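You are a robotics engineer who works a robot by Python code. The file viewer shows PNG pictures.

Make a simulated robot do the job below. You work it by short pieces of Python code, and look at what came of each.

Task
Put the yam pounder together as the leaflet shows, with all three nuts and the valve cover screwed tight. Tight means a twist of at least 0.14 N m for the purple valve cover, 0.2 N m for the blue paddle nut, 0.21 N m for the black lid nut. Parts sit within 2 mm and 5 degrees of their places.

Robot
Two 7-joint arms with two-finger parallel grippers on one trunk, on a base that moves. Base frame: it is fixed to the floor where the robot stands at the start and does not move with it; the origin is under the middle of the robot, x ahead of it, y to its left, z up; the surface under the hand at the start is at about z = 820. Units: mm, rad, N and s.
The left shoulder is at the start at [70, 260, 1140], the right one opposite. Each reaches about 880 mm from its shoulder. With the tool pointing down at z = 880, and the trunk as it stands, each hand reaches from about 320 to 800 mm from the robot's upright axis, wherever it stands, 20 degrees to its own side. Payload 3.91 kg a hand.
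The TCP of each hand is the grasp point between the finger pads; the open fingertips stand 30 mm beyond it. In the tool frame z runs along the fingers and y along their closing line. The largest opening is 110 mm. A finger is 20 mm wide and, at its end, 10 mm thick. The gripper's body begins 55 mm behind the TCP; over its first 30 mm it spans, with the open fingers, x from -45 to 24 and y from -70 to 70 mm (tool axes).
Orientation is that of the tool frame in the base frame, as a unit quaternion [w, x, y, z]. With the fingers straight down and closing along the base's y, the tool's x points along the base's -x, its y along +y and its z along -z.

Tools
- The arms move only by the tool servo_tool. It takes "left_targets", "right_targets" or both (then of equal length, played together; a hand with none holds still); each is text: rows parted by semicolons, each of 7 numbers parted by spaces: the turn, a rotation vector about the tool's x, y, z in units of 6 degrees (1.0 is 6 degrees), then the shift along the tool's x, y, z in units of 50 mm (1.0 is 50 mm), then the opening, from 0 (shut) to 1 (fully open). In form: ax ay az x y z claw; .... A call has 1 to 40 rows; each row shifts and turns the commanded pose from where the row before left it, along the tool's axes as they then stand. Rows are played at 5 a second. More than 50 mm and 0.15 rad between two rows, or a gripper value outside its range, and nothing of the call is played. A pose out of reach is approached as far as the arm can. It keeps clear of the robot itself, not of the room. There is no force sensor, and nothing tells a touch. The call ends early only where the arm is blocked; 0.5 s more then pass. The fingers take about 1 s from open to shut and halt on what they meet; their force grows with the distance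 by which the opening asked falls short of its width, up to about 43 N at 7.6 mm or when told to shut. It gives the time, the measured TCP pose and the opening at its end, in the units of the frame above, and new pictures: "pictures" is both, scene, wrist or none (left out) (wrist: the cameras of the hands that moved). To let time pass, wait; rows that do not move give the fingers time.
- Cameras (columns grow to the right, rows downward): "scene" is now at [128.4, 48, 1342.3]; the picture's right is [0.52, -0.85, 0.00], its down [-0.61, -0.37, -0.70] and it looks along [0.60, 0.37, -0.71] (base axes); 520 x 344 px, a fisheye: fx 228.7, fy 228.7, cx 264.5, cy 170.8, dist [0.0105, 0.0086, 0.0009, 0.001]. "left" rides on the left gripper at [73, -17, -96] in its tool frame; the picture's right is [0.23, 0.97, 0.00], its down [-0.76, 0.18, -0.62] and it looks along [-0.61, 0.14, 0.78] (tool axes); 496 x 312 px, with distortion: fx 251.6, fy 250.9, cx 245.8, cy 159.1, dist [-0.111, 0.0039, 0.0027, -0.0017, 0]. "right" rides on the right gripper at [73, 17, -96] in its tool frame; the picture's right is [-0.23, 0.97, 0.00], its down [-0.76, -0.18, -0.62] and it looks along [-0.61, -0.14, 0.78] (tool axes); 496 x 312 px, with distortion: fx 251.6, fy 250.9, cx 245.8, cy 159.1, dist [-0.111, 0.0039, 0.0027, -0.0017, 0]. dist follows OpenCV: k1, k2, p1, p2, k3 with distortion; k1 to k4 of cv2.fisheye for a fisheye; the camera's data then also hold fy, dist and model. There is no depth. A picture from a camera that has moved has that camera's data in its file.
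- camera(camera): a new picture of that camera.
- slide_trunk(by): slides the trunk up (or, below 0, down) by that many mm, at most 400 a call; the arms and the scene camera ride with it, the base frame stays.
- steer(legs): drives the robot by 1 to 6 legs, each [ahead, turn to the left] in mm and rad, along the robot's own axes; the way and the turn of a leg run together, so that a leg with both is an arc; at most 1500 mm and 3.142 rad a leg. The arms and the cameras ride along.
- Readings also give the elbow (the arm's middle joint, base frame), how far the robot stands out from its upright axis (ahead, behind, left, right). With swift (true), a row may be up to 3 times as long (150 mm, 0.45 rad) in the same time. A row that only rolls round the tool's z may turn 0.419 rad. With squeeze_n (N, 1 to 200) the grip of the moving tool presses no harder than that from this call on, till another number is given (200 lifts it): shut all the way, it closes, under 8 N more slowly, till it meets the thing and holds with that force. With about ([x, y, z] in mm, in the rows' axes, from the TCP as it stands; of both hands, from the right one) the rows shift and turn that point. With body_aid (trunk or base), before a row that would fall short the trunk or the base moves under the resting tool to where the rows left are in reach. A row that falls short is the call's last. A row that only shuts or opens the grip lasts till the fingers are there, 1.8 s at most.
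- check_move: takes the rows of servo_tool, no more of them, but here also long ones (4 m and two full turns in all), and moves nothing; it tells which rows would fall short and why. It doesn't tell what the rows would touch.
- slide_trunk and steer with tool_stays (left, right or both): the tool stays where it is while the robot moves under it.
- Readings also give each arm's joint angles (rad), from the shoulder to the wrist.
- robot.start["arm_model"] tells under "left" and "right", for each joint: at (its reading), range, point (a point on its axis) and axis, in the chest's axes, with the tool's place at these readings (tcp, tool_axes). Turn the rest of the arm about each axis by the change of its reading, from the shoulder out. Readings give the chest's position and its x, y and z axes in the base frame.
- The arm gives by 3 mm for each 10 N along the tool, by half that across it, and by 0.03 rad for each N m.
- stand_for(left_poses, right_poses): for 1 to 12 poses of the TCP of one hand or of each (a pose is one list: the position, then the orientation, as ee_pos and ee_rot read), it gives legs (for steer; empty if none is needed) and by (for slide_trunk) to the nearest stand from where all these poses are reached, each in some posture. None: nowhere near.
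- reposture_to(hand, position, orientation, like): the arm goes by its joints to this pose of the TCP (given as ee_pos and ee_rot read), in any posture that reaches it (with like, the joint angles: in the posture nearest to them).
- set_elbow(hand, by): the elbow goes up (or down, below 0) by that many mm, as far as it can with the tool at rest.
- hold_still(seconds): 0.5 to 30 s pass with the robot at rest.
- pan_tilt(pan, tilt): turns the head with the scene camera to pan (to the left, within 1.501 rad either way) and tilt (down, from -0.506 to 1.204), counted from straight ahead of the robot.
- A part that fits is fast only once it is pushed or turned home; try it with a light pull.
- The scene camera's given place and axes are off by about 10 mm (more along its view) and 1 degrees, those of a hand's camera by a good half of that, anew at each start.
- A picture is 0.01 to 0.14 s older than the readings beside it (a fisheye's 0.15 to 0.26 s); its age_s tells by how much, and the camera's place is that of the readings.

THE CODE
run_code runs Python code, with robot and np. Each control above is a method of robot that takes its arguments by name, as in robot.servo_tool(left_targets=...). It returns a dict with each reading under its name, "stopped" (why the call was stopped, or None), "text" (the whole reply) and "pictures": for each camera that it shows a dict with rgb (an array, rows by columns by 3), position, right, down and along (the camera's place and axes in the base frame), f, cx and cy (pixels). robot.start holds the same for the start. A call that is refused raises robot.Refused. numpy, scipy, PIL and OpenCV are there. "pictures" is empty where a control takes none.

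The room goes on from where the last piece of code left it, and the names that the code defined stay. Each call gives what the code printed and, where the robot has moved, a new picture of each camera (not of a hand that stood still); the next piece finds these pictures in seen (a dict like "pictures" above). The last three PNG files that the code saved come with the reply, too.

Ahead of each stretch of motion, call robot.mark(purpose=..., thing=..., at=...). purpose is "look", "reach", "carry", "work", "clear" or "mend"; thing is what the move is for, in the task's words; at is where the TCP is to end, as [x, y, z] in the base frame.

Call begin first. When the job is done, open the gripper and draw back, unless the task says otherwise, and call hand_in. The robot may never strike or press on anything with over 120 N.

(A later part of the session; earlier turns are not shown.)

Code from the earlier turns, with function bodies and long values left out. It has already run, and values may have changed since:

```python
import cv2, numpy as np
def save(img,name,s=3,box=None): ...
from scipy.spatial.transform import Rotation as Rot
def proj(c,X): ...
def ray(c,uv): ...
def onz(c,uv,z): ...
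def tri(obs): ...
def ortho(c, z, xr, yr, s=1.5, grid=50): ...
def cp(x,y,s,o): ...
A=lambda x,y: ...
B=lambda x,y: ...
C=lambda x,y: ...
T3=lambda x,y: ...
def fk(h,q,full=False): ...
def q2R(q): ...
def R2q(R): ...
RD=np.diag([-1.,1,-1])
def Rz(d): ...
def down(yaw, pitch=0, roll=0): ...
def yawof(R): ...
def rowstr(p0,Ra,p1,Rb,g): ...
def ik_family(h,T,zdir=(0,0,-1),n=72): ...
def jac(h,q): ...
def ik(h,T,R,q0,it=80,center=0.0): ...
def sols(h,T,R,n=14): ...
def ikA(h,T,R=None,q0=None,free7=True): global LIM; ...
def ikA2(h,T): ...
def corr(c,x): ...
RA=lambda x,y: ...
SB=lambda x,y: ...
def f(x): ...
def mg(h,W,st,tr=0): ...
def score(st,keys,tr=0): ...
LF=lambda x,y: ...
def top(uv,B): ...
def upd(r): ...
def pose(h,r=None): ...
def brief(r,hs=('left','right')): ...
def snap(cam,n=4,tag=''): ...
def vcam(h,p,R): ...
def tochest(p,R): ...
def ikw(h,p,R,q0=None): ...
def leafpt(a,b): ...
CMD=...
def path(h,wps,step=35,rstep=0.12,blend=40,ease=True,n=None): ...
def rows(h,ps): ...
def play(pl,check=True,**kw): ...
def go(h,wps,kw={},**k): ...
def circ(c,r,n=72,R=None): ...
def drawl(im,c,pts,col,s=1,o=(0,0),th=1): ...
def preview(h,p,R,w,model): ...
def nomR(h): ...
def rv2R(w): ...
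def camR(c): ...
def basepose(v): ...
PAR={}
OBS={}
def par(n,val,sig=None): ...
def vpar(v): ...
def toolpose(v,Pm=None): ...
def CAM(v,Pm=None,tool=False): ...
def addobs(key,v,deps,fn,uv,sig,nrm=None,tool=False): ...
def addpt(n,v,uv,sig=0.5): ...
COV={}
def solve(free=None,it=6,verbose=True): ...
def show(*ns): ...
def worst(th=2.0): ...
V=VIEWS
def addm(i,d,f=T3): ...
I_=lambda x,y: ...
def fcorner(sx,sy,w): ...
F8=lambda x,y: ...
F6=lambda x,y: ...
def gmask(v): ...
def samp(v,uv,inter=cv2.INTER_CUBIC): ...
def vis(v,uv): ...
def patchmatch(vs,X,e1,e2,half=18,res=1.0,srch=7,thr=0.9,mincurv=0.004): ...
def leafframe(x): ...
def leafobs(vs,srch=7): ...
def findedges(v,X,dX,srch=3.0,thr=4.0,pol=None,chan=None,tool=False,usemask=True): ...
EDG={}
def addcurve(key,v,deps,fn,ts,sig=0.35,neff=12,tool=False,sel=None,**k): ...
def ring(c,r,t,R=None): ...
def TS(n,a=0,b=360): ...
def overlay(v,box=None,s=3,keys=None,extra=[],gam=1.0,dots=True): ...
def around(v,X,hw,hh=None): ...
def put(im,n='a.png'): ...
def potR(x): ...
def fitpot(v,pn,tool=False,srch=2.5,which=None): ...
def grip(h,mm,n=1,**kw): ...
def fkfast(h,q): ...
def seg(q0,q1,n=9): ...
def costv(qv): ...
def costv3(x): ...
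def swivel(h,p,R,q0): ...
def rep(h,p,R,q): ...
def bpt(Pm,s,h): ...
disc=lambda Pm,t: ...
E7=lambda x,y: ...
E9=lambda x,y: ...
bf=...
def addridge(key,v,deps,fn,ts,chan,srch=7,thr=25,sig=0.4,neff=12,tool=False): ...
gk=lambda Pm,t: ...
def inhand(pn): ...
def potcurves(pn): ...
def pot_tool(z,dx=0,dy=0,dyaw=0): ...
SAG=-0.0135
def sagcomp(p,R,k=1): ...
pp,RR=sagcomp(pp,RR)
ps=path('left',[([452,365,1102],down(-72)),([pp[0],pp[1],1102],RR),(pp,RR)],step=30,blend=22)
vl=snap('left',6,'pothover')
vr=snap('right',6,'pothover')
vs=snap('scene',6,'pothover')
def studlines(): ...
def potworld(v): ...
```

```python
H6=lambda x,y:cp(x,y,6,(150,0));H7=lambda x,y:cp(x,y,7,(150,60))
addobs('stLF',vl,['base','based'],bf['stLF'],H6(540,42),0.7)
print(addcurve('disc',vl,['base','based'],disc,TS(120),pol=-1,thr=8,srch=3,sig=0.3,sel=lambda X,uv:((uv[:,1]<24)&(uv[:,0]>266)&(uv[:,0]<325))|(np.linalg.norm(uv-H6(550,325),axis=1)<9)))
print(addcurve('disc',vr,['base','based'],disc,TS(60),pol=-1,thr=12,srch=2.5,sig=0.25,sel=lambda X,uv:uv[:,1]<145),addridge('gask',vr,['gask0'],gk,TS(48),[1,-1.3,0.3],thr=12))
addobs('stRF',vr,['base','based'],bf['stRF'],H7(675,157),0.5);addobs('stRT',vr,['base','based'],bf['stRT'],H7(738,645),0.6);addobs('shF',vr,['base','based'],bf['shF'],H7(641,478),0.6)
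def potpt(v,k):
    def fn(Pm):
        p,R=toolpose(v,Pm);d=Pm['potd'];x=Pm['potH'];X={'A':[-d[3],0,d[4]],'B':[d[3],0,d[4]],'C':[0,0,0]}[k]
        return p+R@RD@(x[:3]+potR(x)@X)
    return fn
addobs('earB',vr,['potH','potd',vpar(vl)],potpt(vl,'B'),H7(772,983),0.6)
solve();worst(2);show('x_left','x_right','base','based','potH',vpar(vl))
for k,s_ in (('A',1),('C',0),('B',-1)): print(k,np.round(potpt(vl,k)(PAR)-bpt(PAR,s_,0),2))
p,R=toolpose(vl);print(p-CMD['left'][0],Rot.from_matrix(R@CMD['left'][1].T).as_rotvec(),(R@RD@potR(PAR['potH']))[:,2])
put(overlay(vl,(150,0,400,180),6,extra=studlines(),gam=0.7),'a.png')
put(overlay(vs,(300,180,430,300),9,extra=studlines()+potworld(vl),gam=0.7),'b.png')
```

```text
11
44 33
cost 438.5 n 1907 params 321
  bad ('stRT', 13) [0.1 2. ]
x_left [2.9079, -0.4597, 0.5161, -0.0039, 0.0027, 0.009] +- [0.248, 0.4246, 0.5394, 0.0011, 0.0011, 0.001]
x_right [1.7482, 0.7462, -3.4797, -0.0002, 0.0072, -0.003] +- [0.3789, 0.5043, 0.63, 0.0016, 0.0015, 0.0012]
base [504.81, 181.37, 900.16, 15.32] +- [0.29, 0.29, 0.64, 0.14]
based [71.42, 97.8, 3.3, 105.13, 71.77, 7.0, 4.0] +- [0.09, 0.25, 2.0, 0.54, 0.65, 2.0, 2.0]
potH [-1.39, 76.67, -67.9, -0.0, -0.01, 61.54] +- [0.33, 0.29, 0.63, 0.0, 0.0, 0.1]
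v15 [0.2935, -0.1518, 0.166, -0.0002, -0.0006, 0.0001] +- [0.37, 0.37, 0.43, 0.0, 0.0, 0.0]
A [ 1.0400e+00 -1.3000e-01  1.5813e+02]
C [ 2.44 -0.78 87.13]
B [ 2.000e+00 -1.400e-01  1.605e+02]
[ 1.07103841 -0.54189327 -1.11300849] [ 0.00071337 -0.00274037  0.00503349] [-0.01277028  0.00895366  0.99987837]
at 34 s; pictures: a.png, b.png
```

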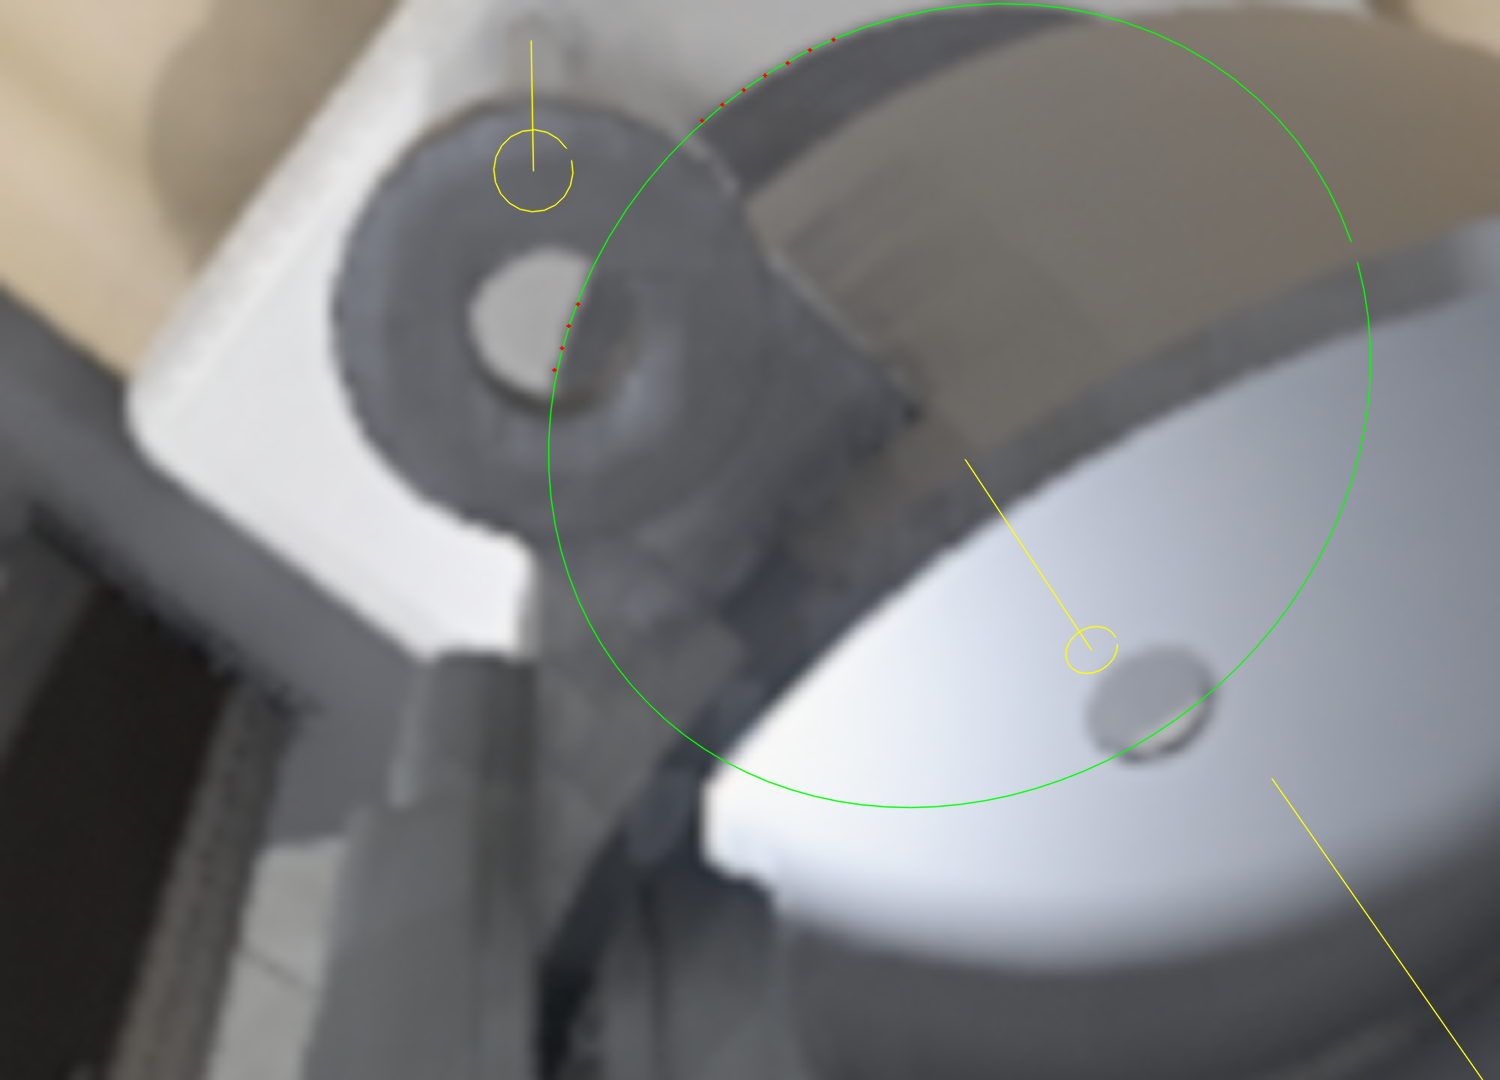

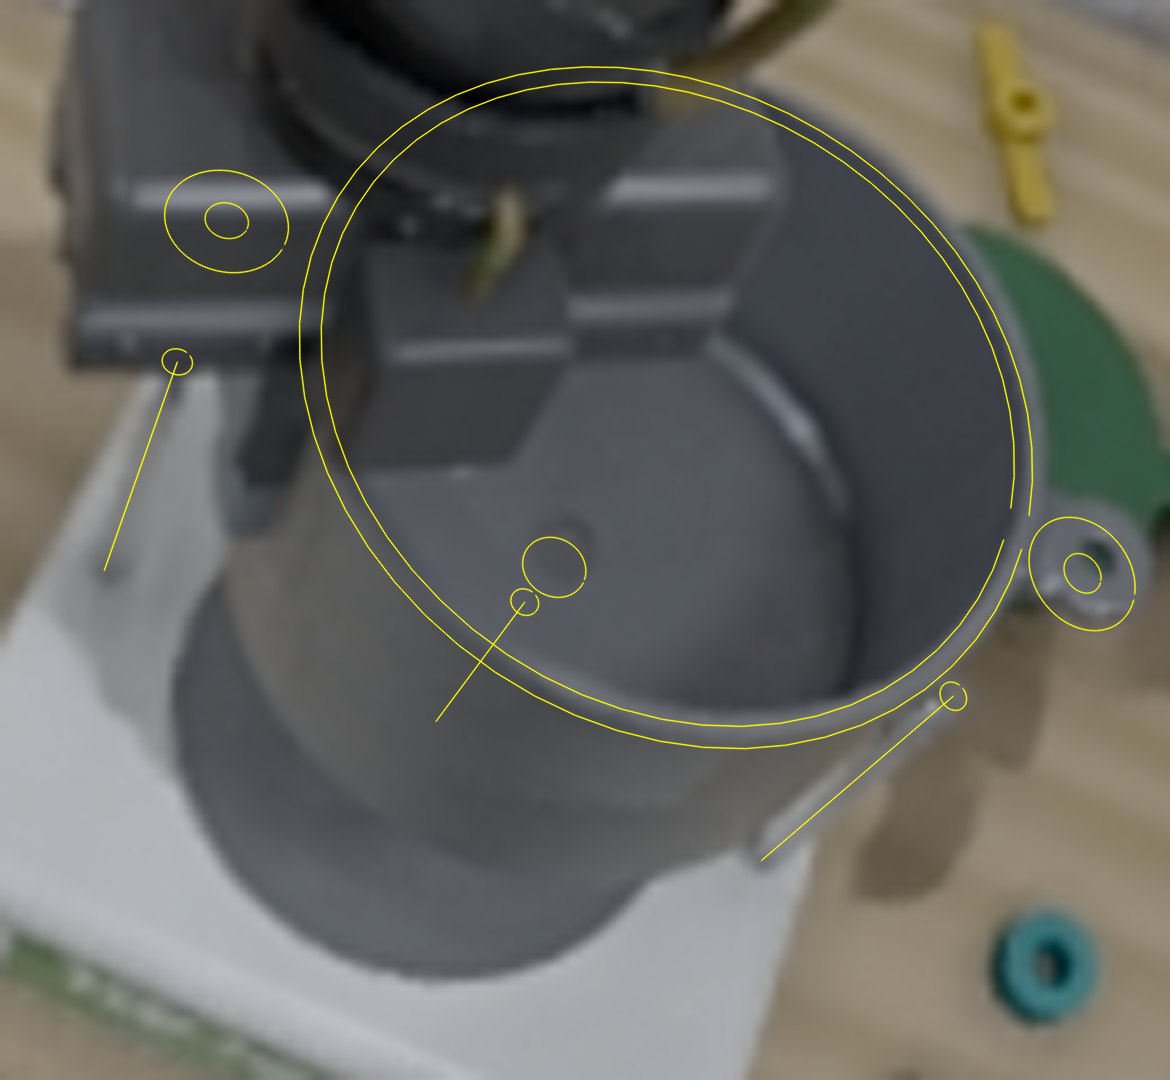

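```python
G9=lambda x,y:cp(x,y,9,(300,180))
addobs('earB',vs,['potH','potd',vpar(vl)],potpt(vl,'B'),G9(1096,553),0.5);addobs('holeC',vs,['potH','potd',vpar(vl)],potpt(vl,'C'),G9(568,548),0.6)
print(addcurve('disc',vs,['base','based'],disc,TS(60),pol=-1,thr=10,srch=2.5,sig=0.25,sel=lambda X,uv:(uv[:,1]>279)|((uv[:,0]<323)&(uv[:,1]>247))),addridge('gask',vs,['gask0'],gk,TS(48),[1,-1.3,0.3],thr=12))
addobs('stRF',vs,['base','based'],bf['stRF'],G9(764,853),0.5);addobs('stLF',vs,['base','based'],bf['stLF'],G9(108,568),0.6)
addpt('teal',vs,G9(1052,962),0.5);addpt('yellow',vs,G9(1023,102),0.5)
def rimw(Pm,t):
    p,R=toolpose(vl,Pm);return p+potcurves('potH')['rimin'](Pm,t)@R.T
o,e1,e2=leafframe(PAR['leaf'])
leafobs([V[i] for i in (0,1,3,4,6,7,8,vs['id'])],srch=5)
solve()
print(addcurve('rimw',vs,['potH','potd',vpar(vl)],rimw,TS(72),pol=-1,thr=3,srch=2,sig=0.4,sel=lambda X,uv:(uv[:,0]>387)))
solve();worst(1.8);show('x_left','x_right','x_scene','base','based','potH',vpar(vl),vpar(vs))
for k,s_ in (('A',1),('C',0),('B',-1)): print(k,np.round(potpt(vl,k)(PAR)-bpt(PAR,s_,0),2))
p,R=toolpose(vl);print(p-CMD['left'][0],Rot.from_matrix(R@CMD['left'][1].T).as_rotvec(),(R@RD@potR(PAR['potH']))[:,2])
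put(overlay(vs,(300,180,430,300),9,extra=studlines()+potworld(vl),gam=0.7),'b.png')
print(vs['position'],V[14]['position'],V[3]['position'],V[9]['position'],V[12]['position'])
```

```text
25 0
{8: 5, 7: 46, 1: 10, 3: 59, 17: 52, 0: 56, 6: 43, 4: 16}
cost 466.0 n 2048 params 329
26
cost 491.3 n 2074 params 329
  bad ('stRT', 13) [0.1 1.8]
x_left [2.9285, -0.4801, 0.2918, -0.004, 0.0025, 0.0096] +- [0.2462, 0.4193, 0.537, 0.0011, 0.0011, 0.0009]
x_right [1.7485, 0.844, -3.3914, 0.0005, 0.0077, -0.0036] +- [0.3782, 0.5041, 0.6268, 0.0016, 0.0015, 0.0012]
x_scene [-10.1236, 2.3865, 16.6857, -0.0018, -0.0191, -0.0086] +- [0.8805, 0.9226, 0.824, 0.0015, 0.0016, 0.0014]
base [504.48, 181.31, 899.83, 15.31] +- [0.29, 0.29, 0.63, 0.14]
based [71.37, 97.66, 3.3, 104.86, 71.67, 7.0, 4.0] +- [0.09, 0.24, 2.0, 0.54, 0.65, 2.0, 2.0]
potH [-1.38, 76.87, -68.01, -0.0, -0.01, 61.53] +- [0.32, 0.27, 0.62, 0.0, 0.0, 0.1]
v15 [0.403, -0.0982, 1.3726, 0.0002, -0.0, 0.0003] +- [0.37, 0.36, 0.39, 0.0, 0.0, 0.0]
v17 [-0.6645, -0.4605, -1.29, 0.001, -0.0012, 0.0001] +- [0.59, 0.58, 0.64, 0.0, 0.0, 0.0]
A [  1.47   0.19 159.62]
C [ 3.   -0.77 88.5 ]
B [  2.71  -0.53 161.84]
[ 1.1804964  -0.48826783  0.09366036] [ 0.00115232 -0.00213389  0.0053113 ] [-0.0125208   0.00823932  0.99988767]
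[ 234.4  159.7 1404.2] [ 234.   159.9 1403.9] [ 233.2  160.1 1402.1] [ 233.7  159.2 1402.4] [ 234.5  160.  1403.9]
at 34 s; pictures: b.png
```

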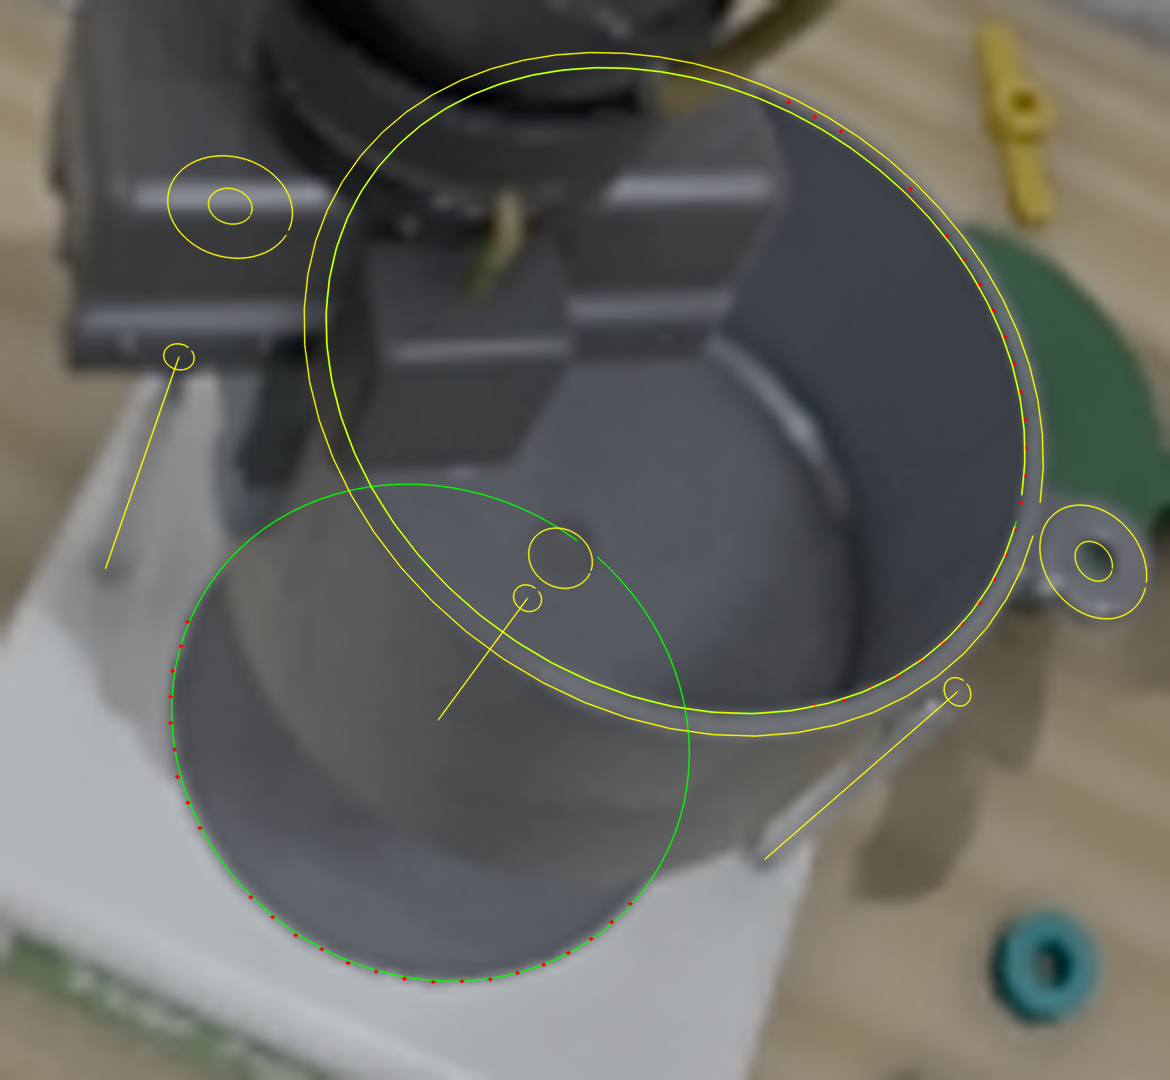

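```python
def corrected(h,v,pd,Rd,k=1.0,cmd=None):
    """command that should give the actual pose (pd,Rd), assuming the error seen in view v persists"""
    p,R=toolpose(v);pc_,Rc=cmd or CMD[h]
    return np.array(pd)-k*(p-pc_),rv2R(-k*Rot.from_matrix(R@Rc.T).as_rotvec())@Rd
pp,RR=corrected('left',vl,*pot_tool(963))
print(pp,yawof(RR))
r=go('left',[(pp+[0,0,14],RR),(pp,RR)],step=8,blend=0,n=4)
vl=snap('left',6,'pot2');vr=snap('right',6,'pot2');vs=snap('scene',6,'pot2')
put(overlay(vl,(180,0,380,150),7,extra=studlines(),gam=0.8),'a.png')
put(overlay(vr,(200,110,310,210),10,extra=studlines()+potworld(vl),gam=0.8),'b.png')
put(overlay(vs,(320,200,430,300),10,extra=studlines()+potworld(vl),gam=0.7),'c.png')
```

```text
[ 448.71527743  236.16229253 1030.73628516] -136.5241575810871
NOTE ["left joints allow a turn about the tool's z of: [4.014, -1.745]"]
t 35.2 left cmd [ 448.7  236.2 1030.7] yaw -136.5 err [0.1 0.  0.8] [ 0.0008 -0.0018  0.0037] w 3.5 q [2.187, 0.131, -1.922, 2.306, -0.977, 0.284, 1.1]
at 35 s; pictures: scene, left, a.png, b.png, c.png
```

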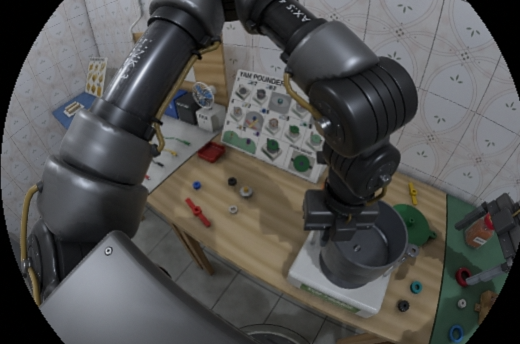

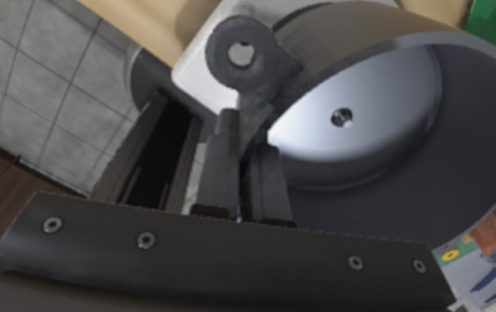

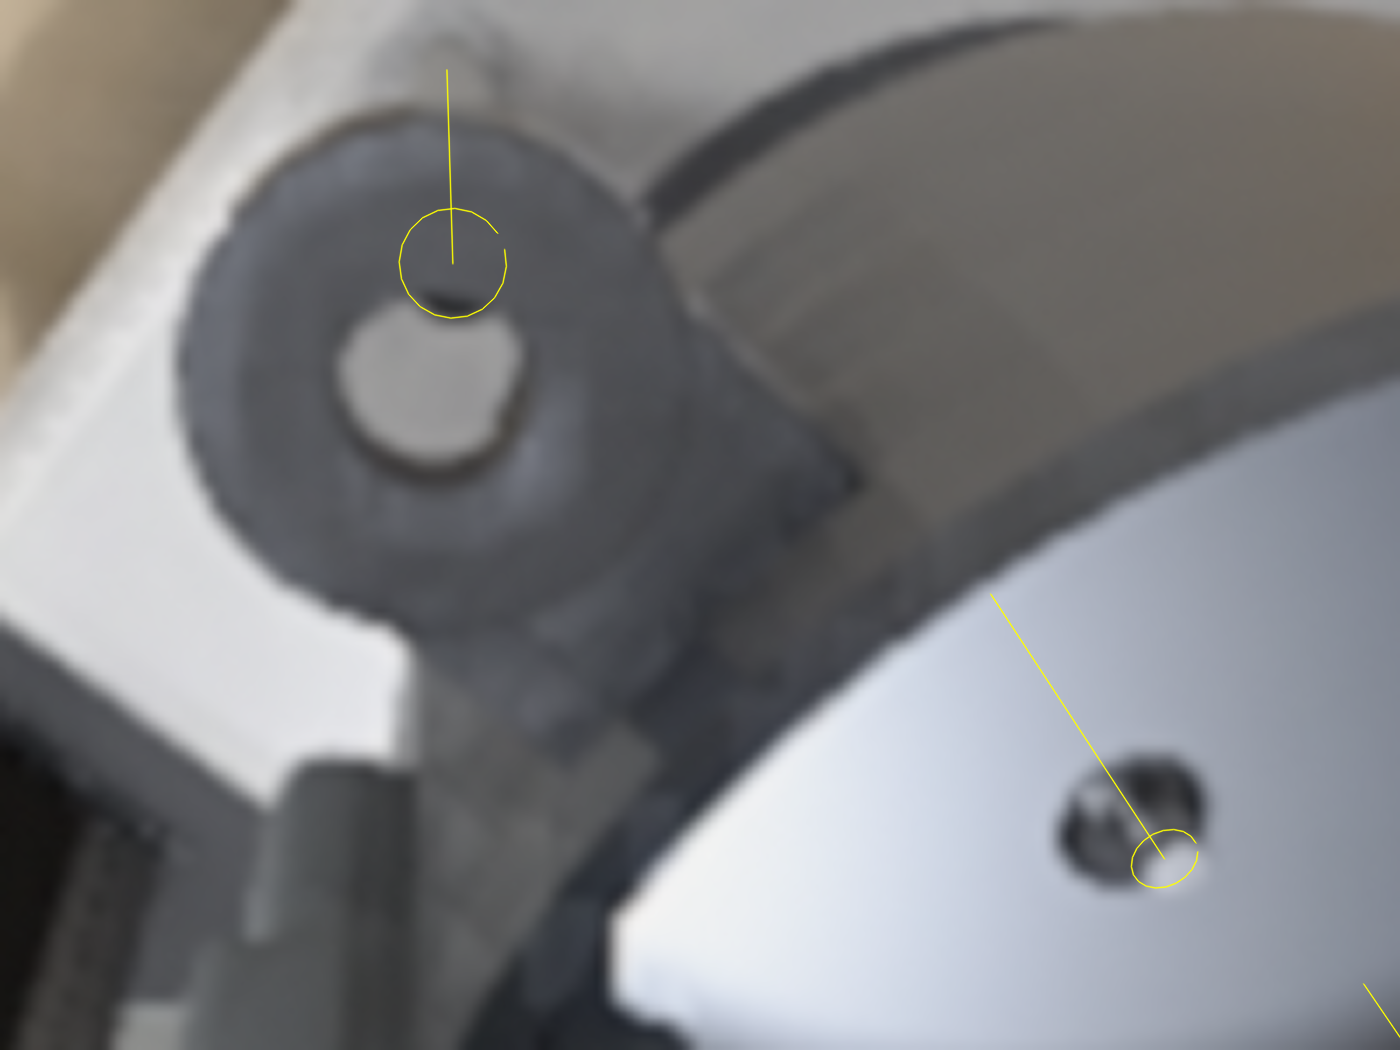

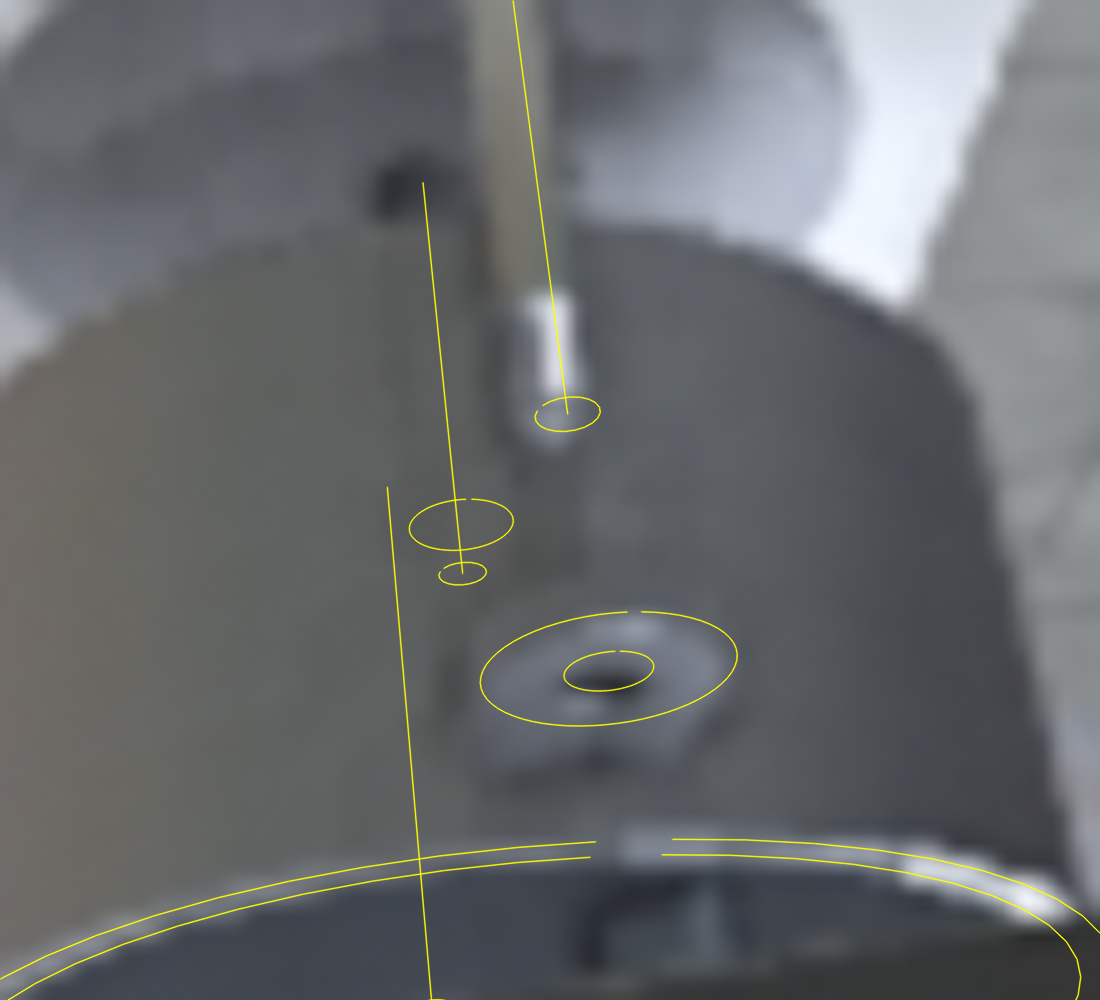

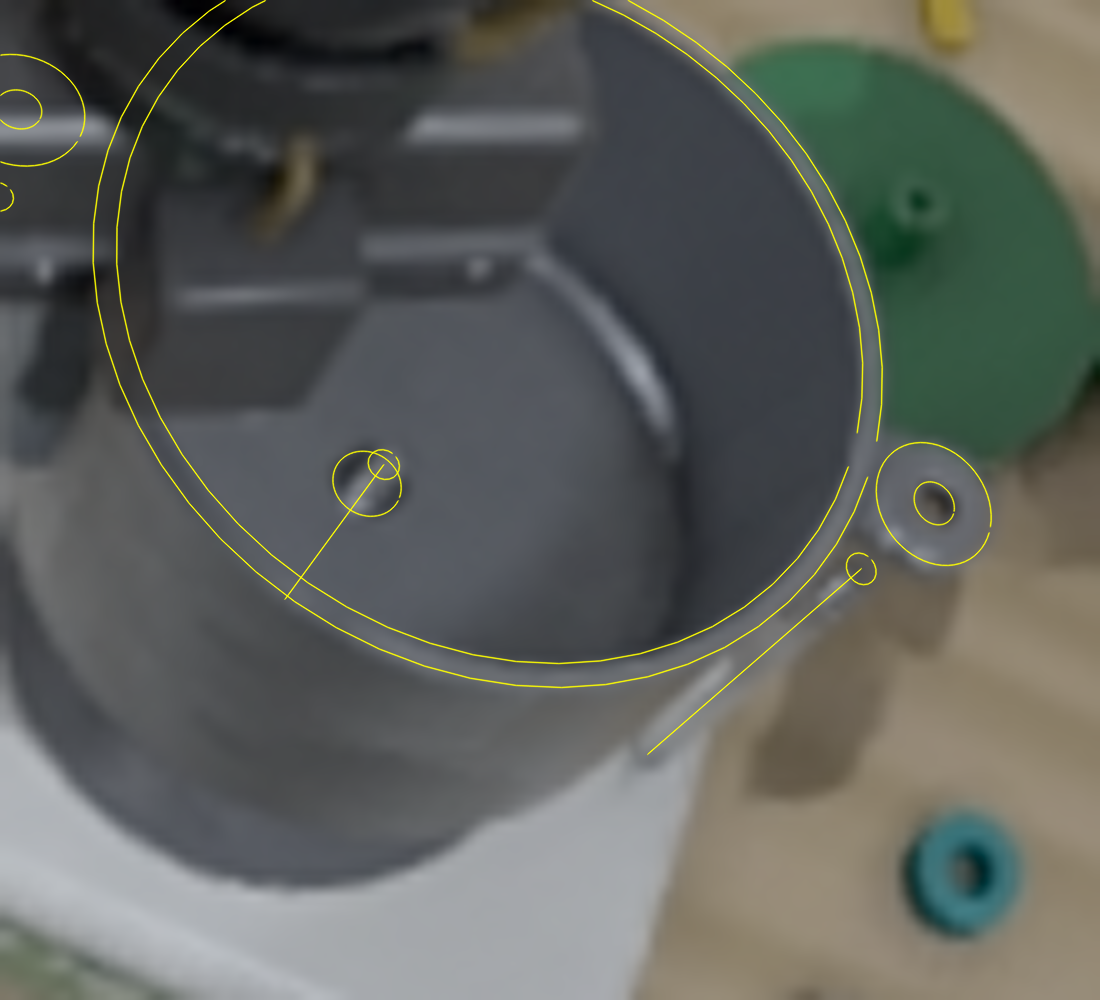

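```python
J7=lambda x,y:cp(x,y,7,(180,0));J10=lambda x,y:cp(x,y,10,(200,110));K10=lambda x,y:cp(x,y,10,(320,200))
for k in [('stRT',13)]: OBS.pop(k,None)
addobs('stLT',vl,['base','based'],bf['stLT'],J7(450,268),0.5);addobs('stLF',vl,['base','based'],bf['stLF'],J7(450,72),0.8);addobs('shT',vl,['base','based'],bf['shT'],J7(1172,868),0.5)
print(addcurve('disc',vl,['base','based'],disc,TS(120),pol=-1,thr=8,srch=3,sig=0.3,sel=lambda X,uv:((uv[:,1]<26)&(uv[:,0]>273)&(uv[:,0]<312))))
print(addcurve('disc',vr,['base','based'],disc,TS(60),pol=-1,thr=12,srch=2.5,sig=0.25,sel=lambda X,uv:uv[:,1]<132),addridge('gask',vr,['gask0'],gk,TS(48),[1,-1.3,0.3],thr=12))
addobs('stRT',vr,['base','based'],bf['stRT'],J10(555,426),0.4)
addobs('earB',vr,['potH','potd',vpar(vl)],potpt(vl,'B'),J10(606,676),0.4)
addobs('earB',vs,['potH','potd',vpar(vl)],potpt(vl,'B'),K10(937,504),0.5);addobs('stRF',vs,['base','based'],bf['stRF'],K10(648,757),0.5);addpt('teal',vs,K10(968,870),0.5);addpt('lidtop',vs,K10(920,202),0.5)
print(addcurve('disc',vs,['base','based'],disc,TS(60),pol=-1,thr=10,srch=2.5,sig=0.25,sel=lambda X,uv:(uv[:,1]>282)|((uv[:,0]<345)&(uv[:,1]>262))))
solve();worst(1.8);show('x_left','x_right','base','based','potH',vpar(vl),vpar(vr))
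for k,s_ in (('A',1),('C',0),('B',-1)): print(k,np.round(potpt(vl,k)(PAR)-bpt(PAR,s_,0),2))
p,R=toolpose(vl);print(p-CMD['left'][0],Rot.from_matrix(R@CMD['left'][1].T).as_rotvec(),(R@RD@potR(PAR['potH']))[:,2])
for k in OBS:
    if k[1] in (vl['id'],vr['id'],vs['id']) and len(OBS[k][1](PAR))==2: print(k,np.round(OBS[k][1](PAR)*OBS[k][2],2))
put(overlay(vl,(180,0,380,150),7,extra=studlines(),gam=0.8),'a.png')
put(overlay(vr,(200,110,310,210),10,extra=studlines()+potworld(vl),gam=0.8),'b.png')
```

```text
9
32 33
21
cost 1329.8 n 2185 params 347
  bad ('fc1', 8) [-2.6 -0. ]
  bad ('fc5', 4) [-2.8 -1.2]
  bad ('fc6', 4) [-2.2 -0.4]
  bad ('shF', 1) [1.2 1. ]
  bad ('rimw', 17) [4.9 5.6 6.1 6.8 7.2 7.6 8.  8.2]
  bad ('shT', 18) [-1.1 -0.8]
x_left [3.3254, -0.5684, -0.9102, -0.0038, 0.0043, 0.0115] +- [0.2456, 0.4149, 0.5074, 0.0011, 0.001, 0.0009]
x_right [1.6139, 0.2307, -2.546, -0.0008, 0.0105, -0.0059] +- [0.3691, 0.4935, 0.6034, 0.0015, 0.0014, 0.0011]
base [503.4, 182.37, 899.0, 15.34] +- [0.25, 0.25, 0.61, 0.12]
based [71.37, 97.43, 3.3, 105.41, 73.08, 7.0, 4.0] +- [0.09, 0.2, 2.0, 0.43, 0.52, 2.0, 2.0]
potH [-2.09, 77.79, -67.56, -0.0, -0.01, 61.52] +- [0.29, 0.27, 0.6, 0.0, 0.0, 0.09]
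v18 [-1.8686, 0.799, -0.9545, 0.001, 0.0011, -0.0009] +- [0.31, 0.28, 0.39, 0.0, 0.0, 0.0]
v19 [-0.6093, -0.5029, -0.011, 0.0006, -0.0003, 0.0004] +- [0.36, 0.37, 0.37, 0.0, 0.0, 0.0]
A [ -0.49   1.27 135.87]
C [-0.55  0.08 63.35]
B [ -0.64  -1.1  135.88]
[-1.32623732  0.92663656 -0.8670166 ] [ 0.00248039 -0.00078756  0.00206408] [-2.17880464e-04  2.22948547e-05  9.99999976e-01]
('stLT', 18) [0.21 0.12]
('stLF', 18) [-0.72  0.04]
('shT', 18) [-1.1  -0.81]
('stRT', 19) [ 0.42 -0.3 ]
('earB', 19) [-0.46 -0.06]
('earB', 20) [ 0.74 -0.49]
('stRF', 20) [ 0.29 -0.25]
('teal', 20) [0.   0.01]
('lidtop', 20) [-0.09 -0.12]
at 35 s; pictures: a.png, b.png
```

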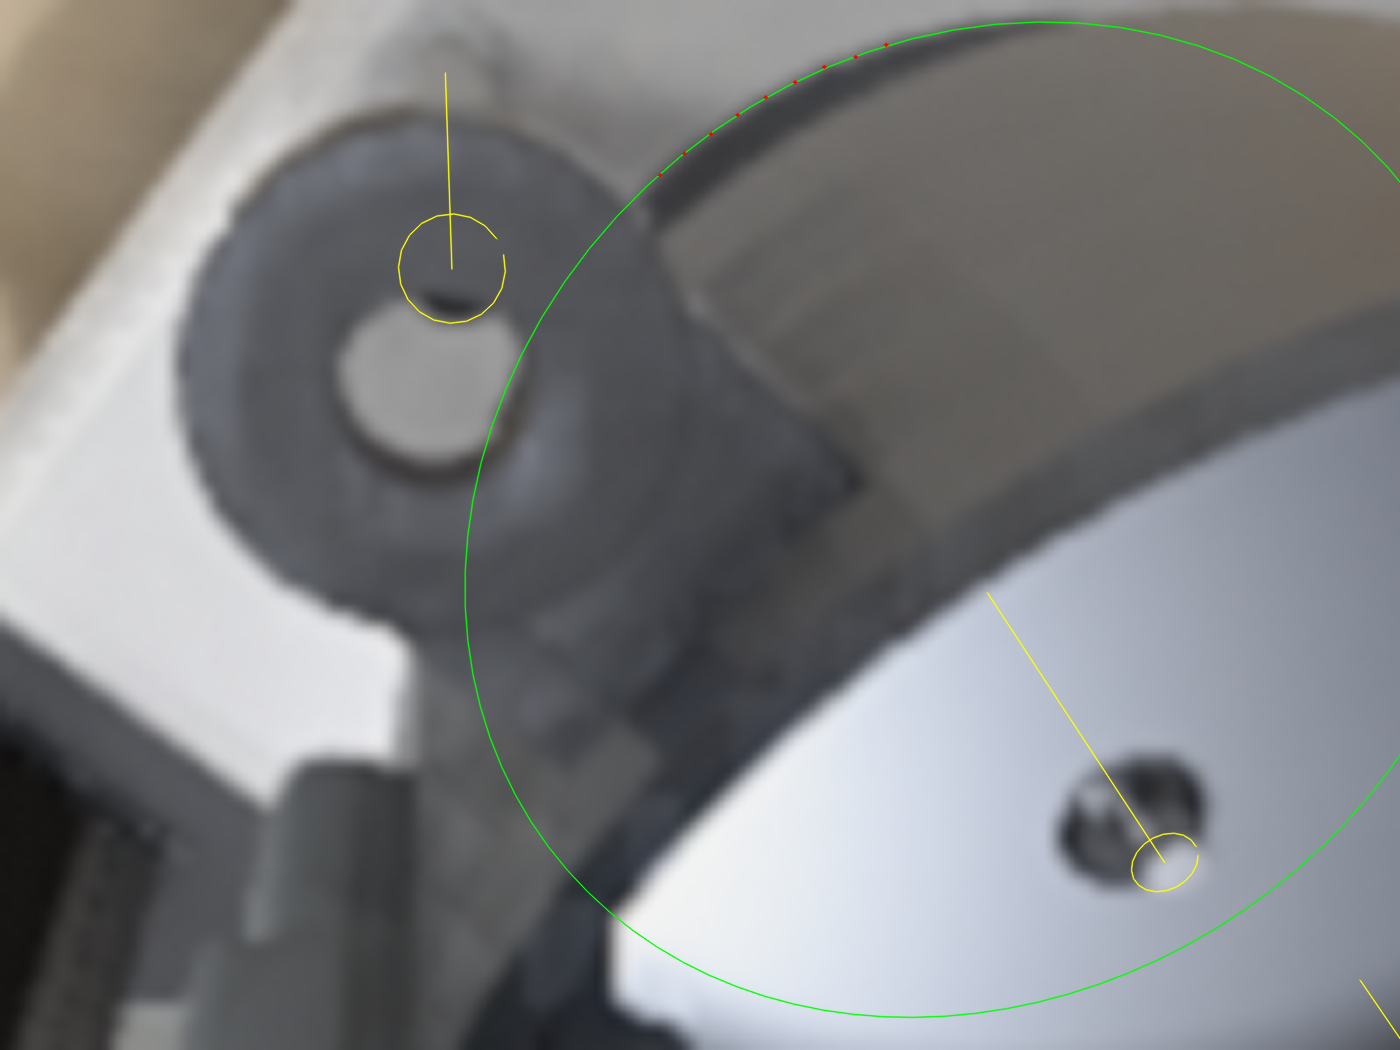

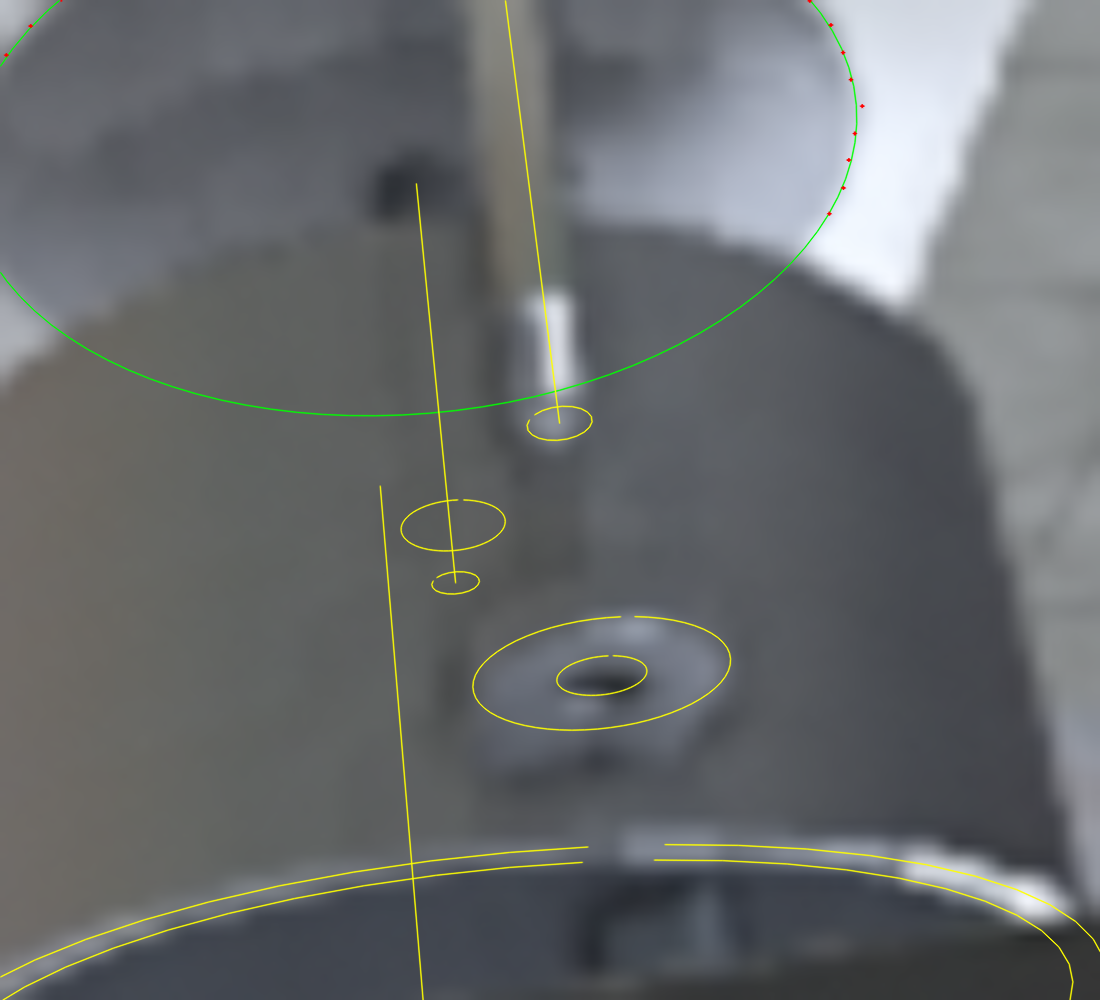

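```python
def mkrimw(v):
    def f(Pm,t):
        p,R=toolpose(v,Pm);return p+potcurves('potH')['rimin'](Pm,t)@R.T
    return f
del OBS[('rimw',17)];del EDG[('rimw',17)]
solve()
print(addcurve('rimw',V[17],['potH','potd','v15'],mkrimw(V[15]),TS(72),pol=-1,thr=3,srch=2,sig=0.4,sel=lambda X,uv:(uv[:,0]>395)))
solve();worst(1.8);show('x_left','x_right','base','based','potd','potH','v15',vpar(vl),vpar(vr))
for k,s_ in (('A',1),('C',0),('B',-1)): print(k,np.round(potpt(vl,k)(PAR)-bpt(PAR,s_,0),2))
p,R=toolpose(vl);print(p-CMD['left'][0],Rot.from_matrix(R@CMD['left'][1].T).as_rotvec(),(R@RD@potR(PAR['potH']))[:,2])
for k in OBS:
    if k[1] in (vl['id'],vr['id'],vs['id']) and len(OBS[k][1](PAR))==2: print(k,np.round(OBS[k][1](PAR)*OBS[k][2],2))
```

```text
cost 487.5 n 2159 params 347
21
cost 508.4 n 2180 params 347
x_left [2.9575, -0.4341, 0.1508, -0.0041, 0.0024, 0.0094] +- [0.2355, 0.4114, 0.5113, 0.001, 0.001, 0.0009]
x_right [1.5978, 0.6333, -3.6279, -0.0009, 0.0089, -0.0043] +- [0.3623, 0.4934, 0.6022, 0.0015, 0.0014, 0.0011]
base [504.56, 181.44, 900.23, 15.43] +- [0.25, 0.25, 0.61, 0.11]
based [71.4, 97.63, 3.3, 105.74, 72.64, 7.0, 4.0] +- [0.08, 0.19, 2.0, 0.43, 0.5, 2.0, 2.0]
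potd [74.75, 79.07, 82.85, 98.12, 72.31, 12.98, 4.54, 7.73] +- [0.12, 0.2, 0.23, 0.17, 0.28, 0.06, 0.05, 0.06]
potH [-1.44, 76.8, -67.78, -0.0, -0.01, 61.5] +- [0.29, 0.26, 0.6, 0.0, 0.0, 0.09]
v15 [0.4492, -0.0755, 1.2841, 0.0003, 0.0001, 0.0005] +- [0.33, 0.31, 0.38, 0.0, 0.0, 0.0]
v18 [-0.1118, 0.0153, -0.1067, -0.0002, -0.0, -0.0006] +- [0.31, 0.3, 0.39, 0.0, 0.0, 0.0]
v19 [-0.4785, -0.5957, -0.0018, 0.0004, -0.0003, 0.0005] +- [0.36, 0.37, 0.37, 0.0, 0.0, 0.0]
A [ -0.6    1.06 135.18]
C [-1.02  0.43 62.87]
B [ -1.38  -0.18 135.19]
[ 0.43050293  0.14290839 -0.01920164] [ 0.001186   -0.00188121  0.00233355] [4.28822265e-04 1.57720212e-04 9.99999896e-01]
('stLT', 18) [ 0.24 -0.04]
('stLF', 18) [-0.56 -0.4 ]
('shT', 18) [-0.33 -0.68]
('stRT', 19) [ 0.22 -0.03]
('earB', 19) [-0.43 -0.15]
('earB', 20) [-0.09  0.22]
('stRF', 20) [ 0.21 -0.28]
('teal', 20) [0.16 0.01]
('lidtop', 20) [-0.09 -0.07]
at 35 s; pictures: none, as the robot has not moved
```

```python
pp,RR=corrected('left',vl,*pot_tool(945.5,dx=0.1))
print(pp,yawof(RR))
r=go('left',[(pp+[0,0,13],RR),(pp,RR)],step=6,blend=0,n=4)
vl=snap('left',6,'pot3');vr=snap('right',6,'pot3')
put(overlay(vl,(180,0,380,150),7,extra=studlines(),gam=0.8),'a.png')
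put(overlay(vr,(200,110,310,210),10,gam=0.8),'b.png')
```

```text
[ 449.50635398  235.42169281 1013.11632222] -136.20834833895583
NOTE ["left joints allow a turn about the tool's z of: [4.014, -1.745]"]
t 36.3 left cmd [ 449.5  235.4 1013.1] yaw -136.2 err [ 0.1  0.7 -1.4] [-0.0012 -0.0021 -0.0018] w 3.5 q [2.143, 0.112, -1.943, 2.306, -0.979, 0.229, 1.105]
at 36 s; pictures: scene, left, a.png, b.png
```

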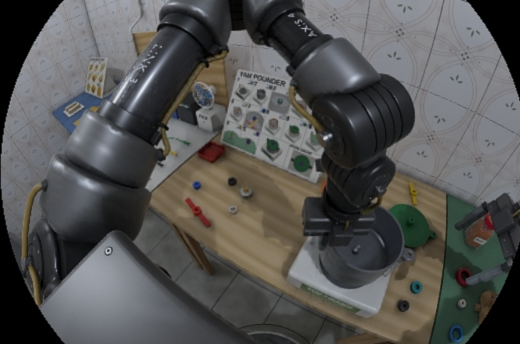

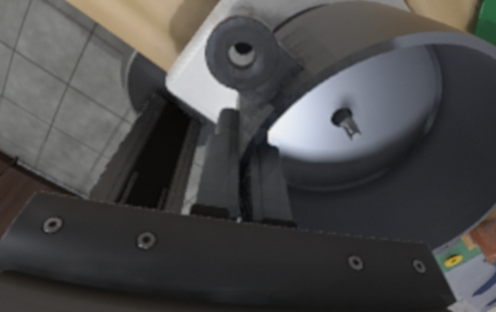

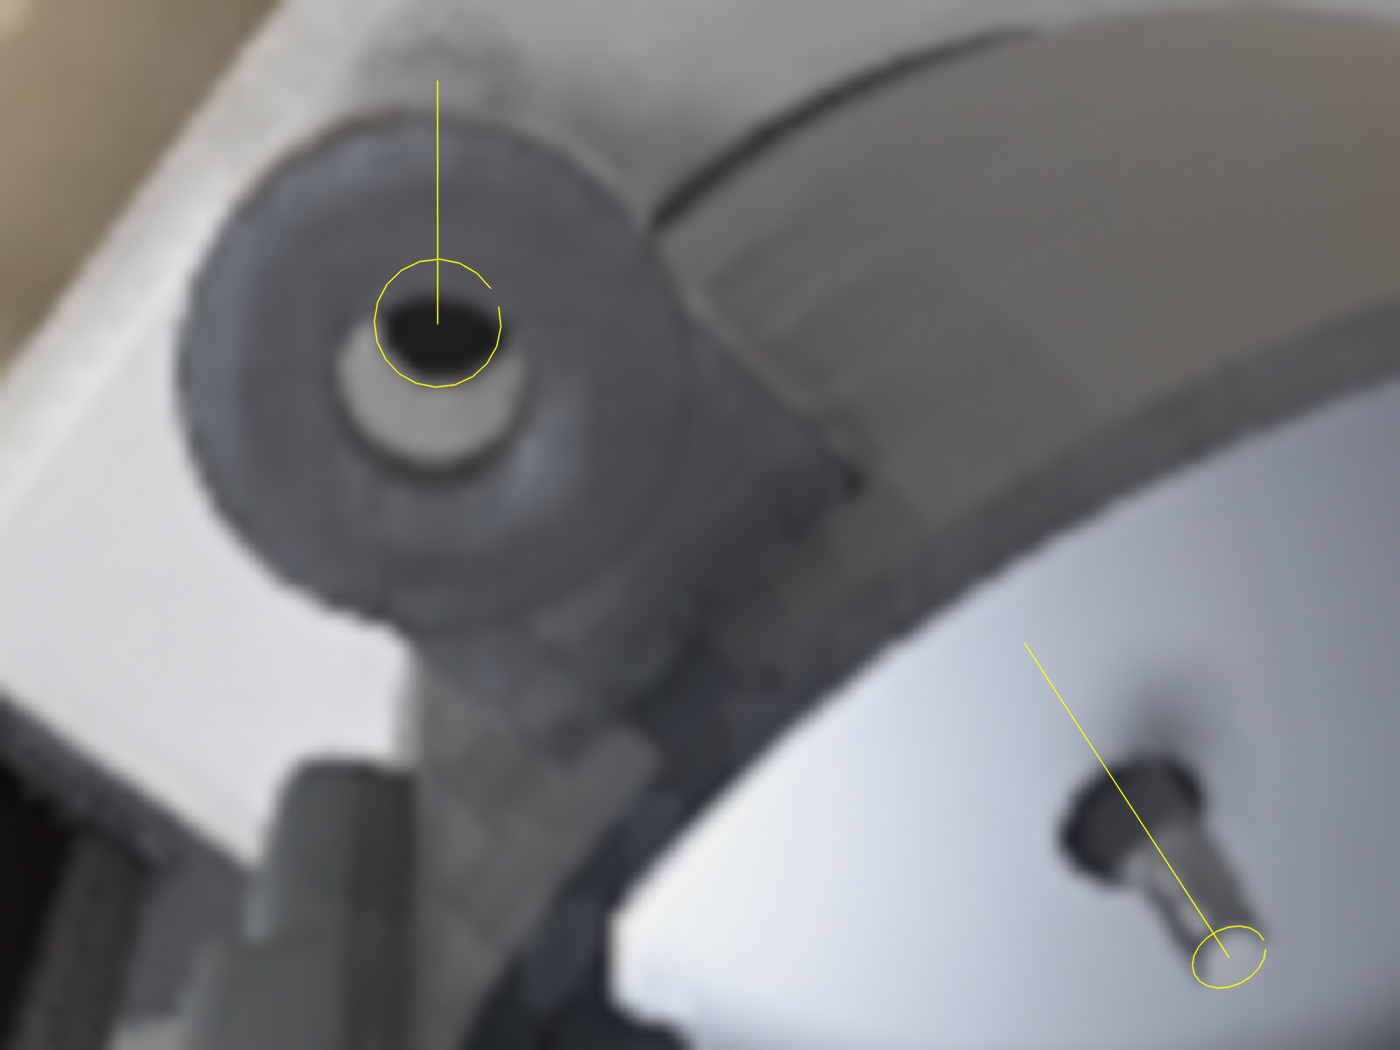

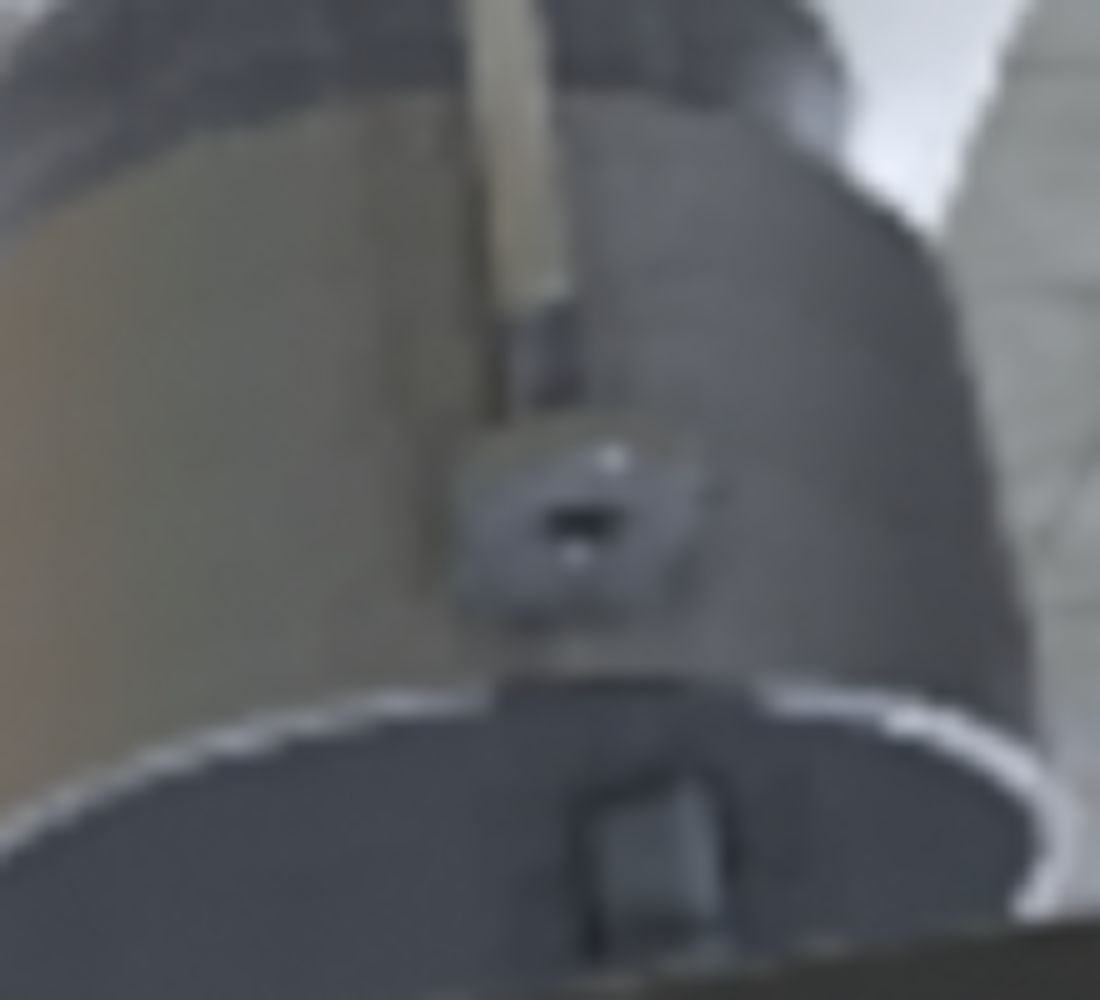

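```python
def nudge(h,d=(0,0,0),dyaw=0,about=None):
    p,R=CMD[h];c=p if about is None else np.array(about,float)
    return c+Rz(dyaw)@(p-c)+d,Rz(dyaw)@R
pp,RR=nudge('left',[0.55,0.0,0],0.2,about=[504.5,181.4,0])
r=go('left',[(pp+[0,0,-2],RR),(pp+[0,0,-17],RR)],step=4,blend=0,n=5,ease=False)
vl=snap('left',4,'pot4');vr=snap('right',4,'pot4')
put(overlay(vl,(180,0,400,170),6,gam=0.8),'a.png')
put(overlay(vr,(200,110,310,210),10,gam=0.8),'b.png')
```

```text
NOTE ["left joints allow a turn about the tool's z of: [4.014, -1.745]"]
t 37.8 left cmd [449.9 235.2 996.1] yaw -136.0 err [-0.1  1.3  0.2] [0.0017 0.0013 0.001 ] w 3.5 q [2.11, 0.096, -1.972, 2.302, -0.972, 0.185, 1.11]
at 38 s; pictures: scene, left, a.png, b.png
```

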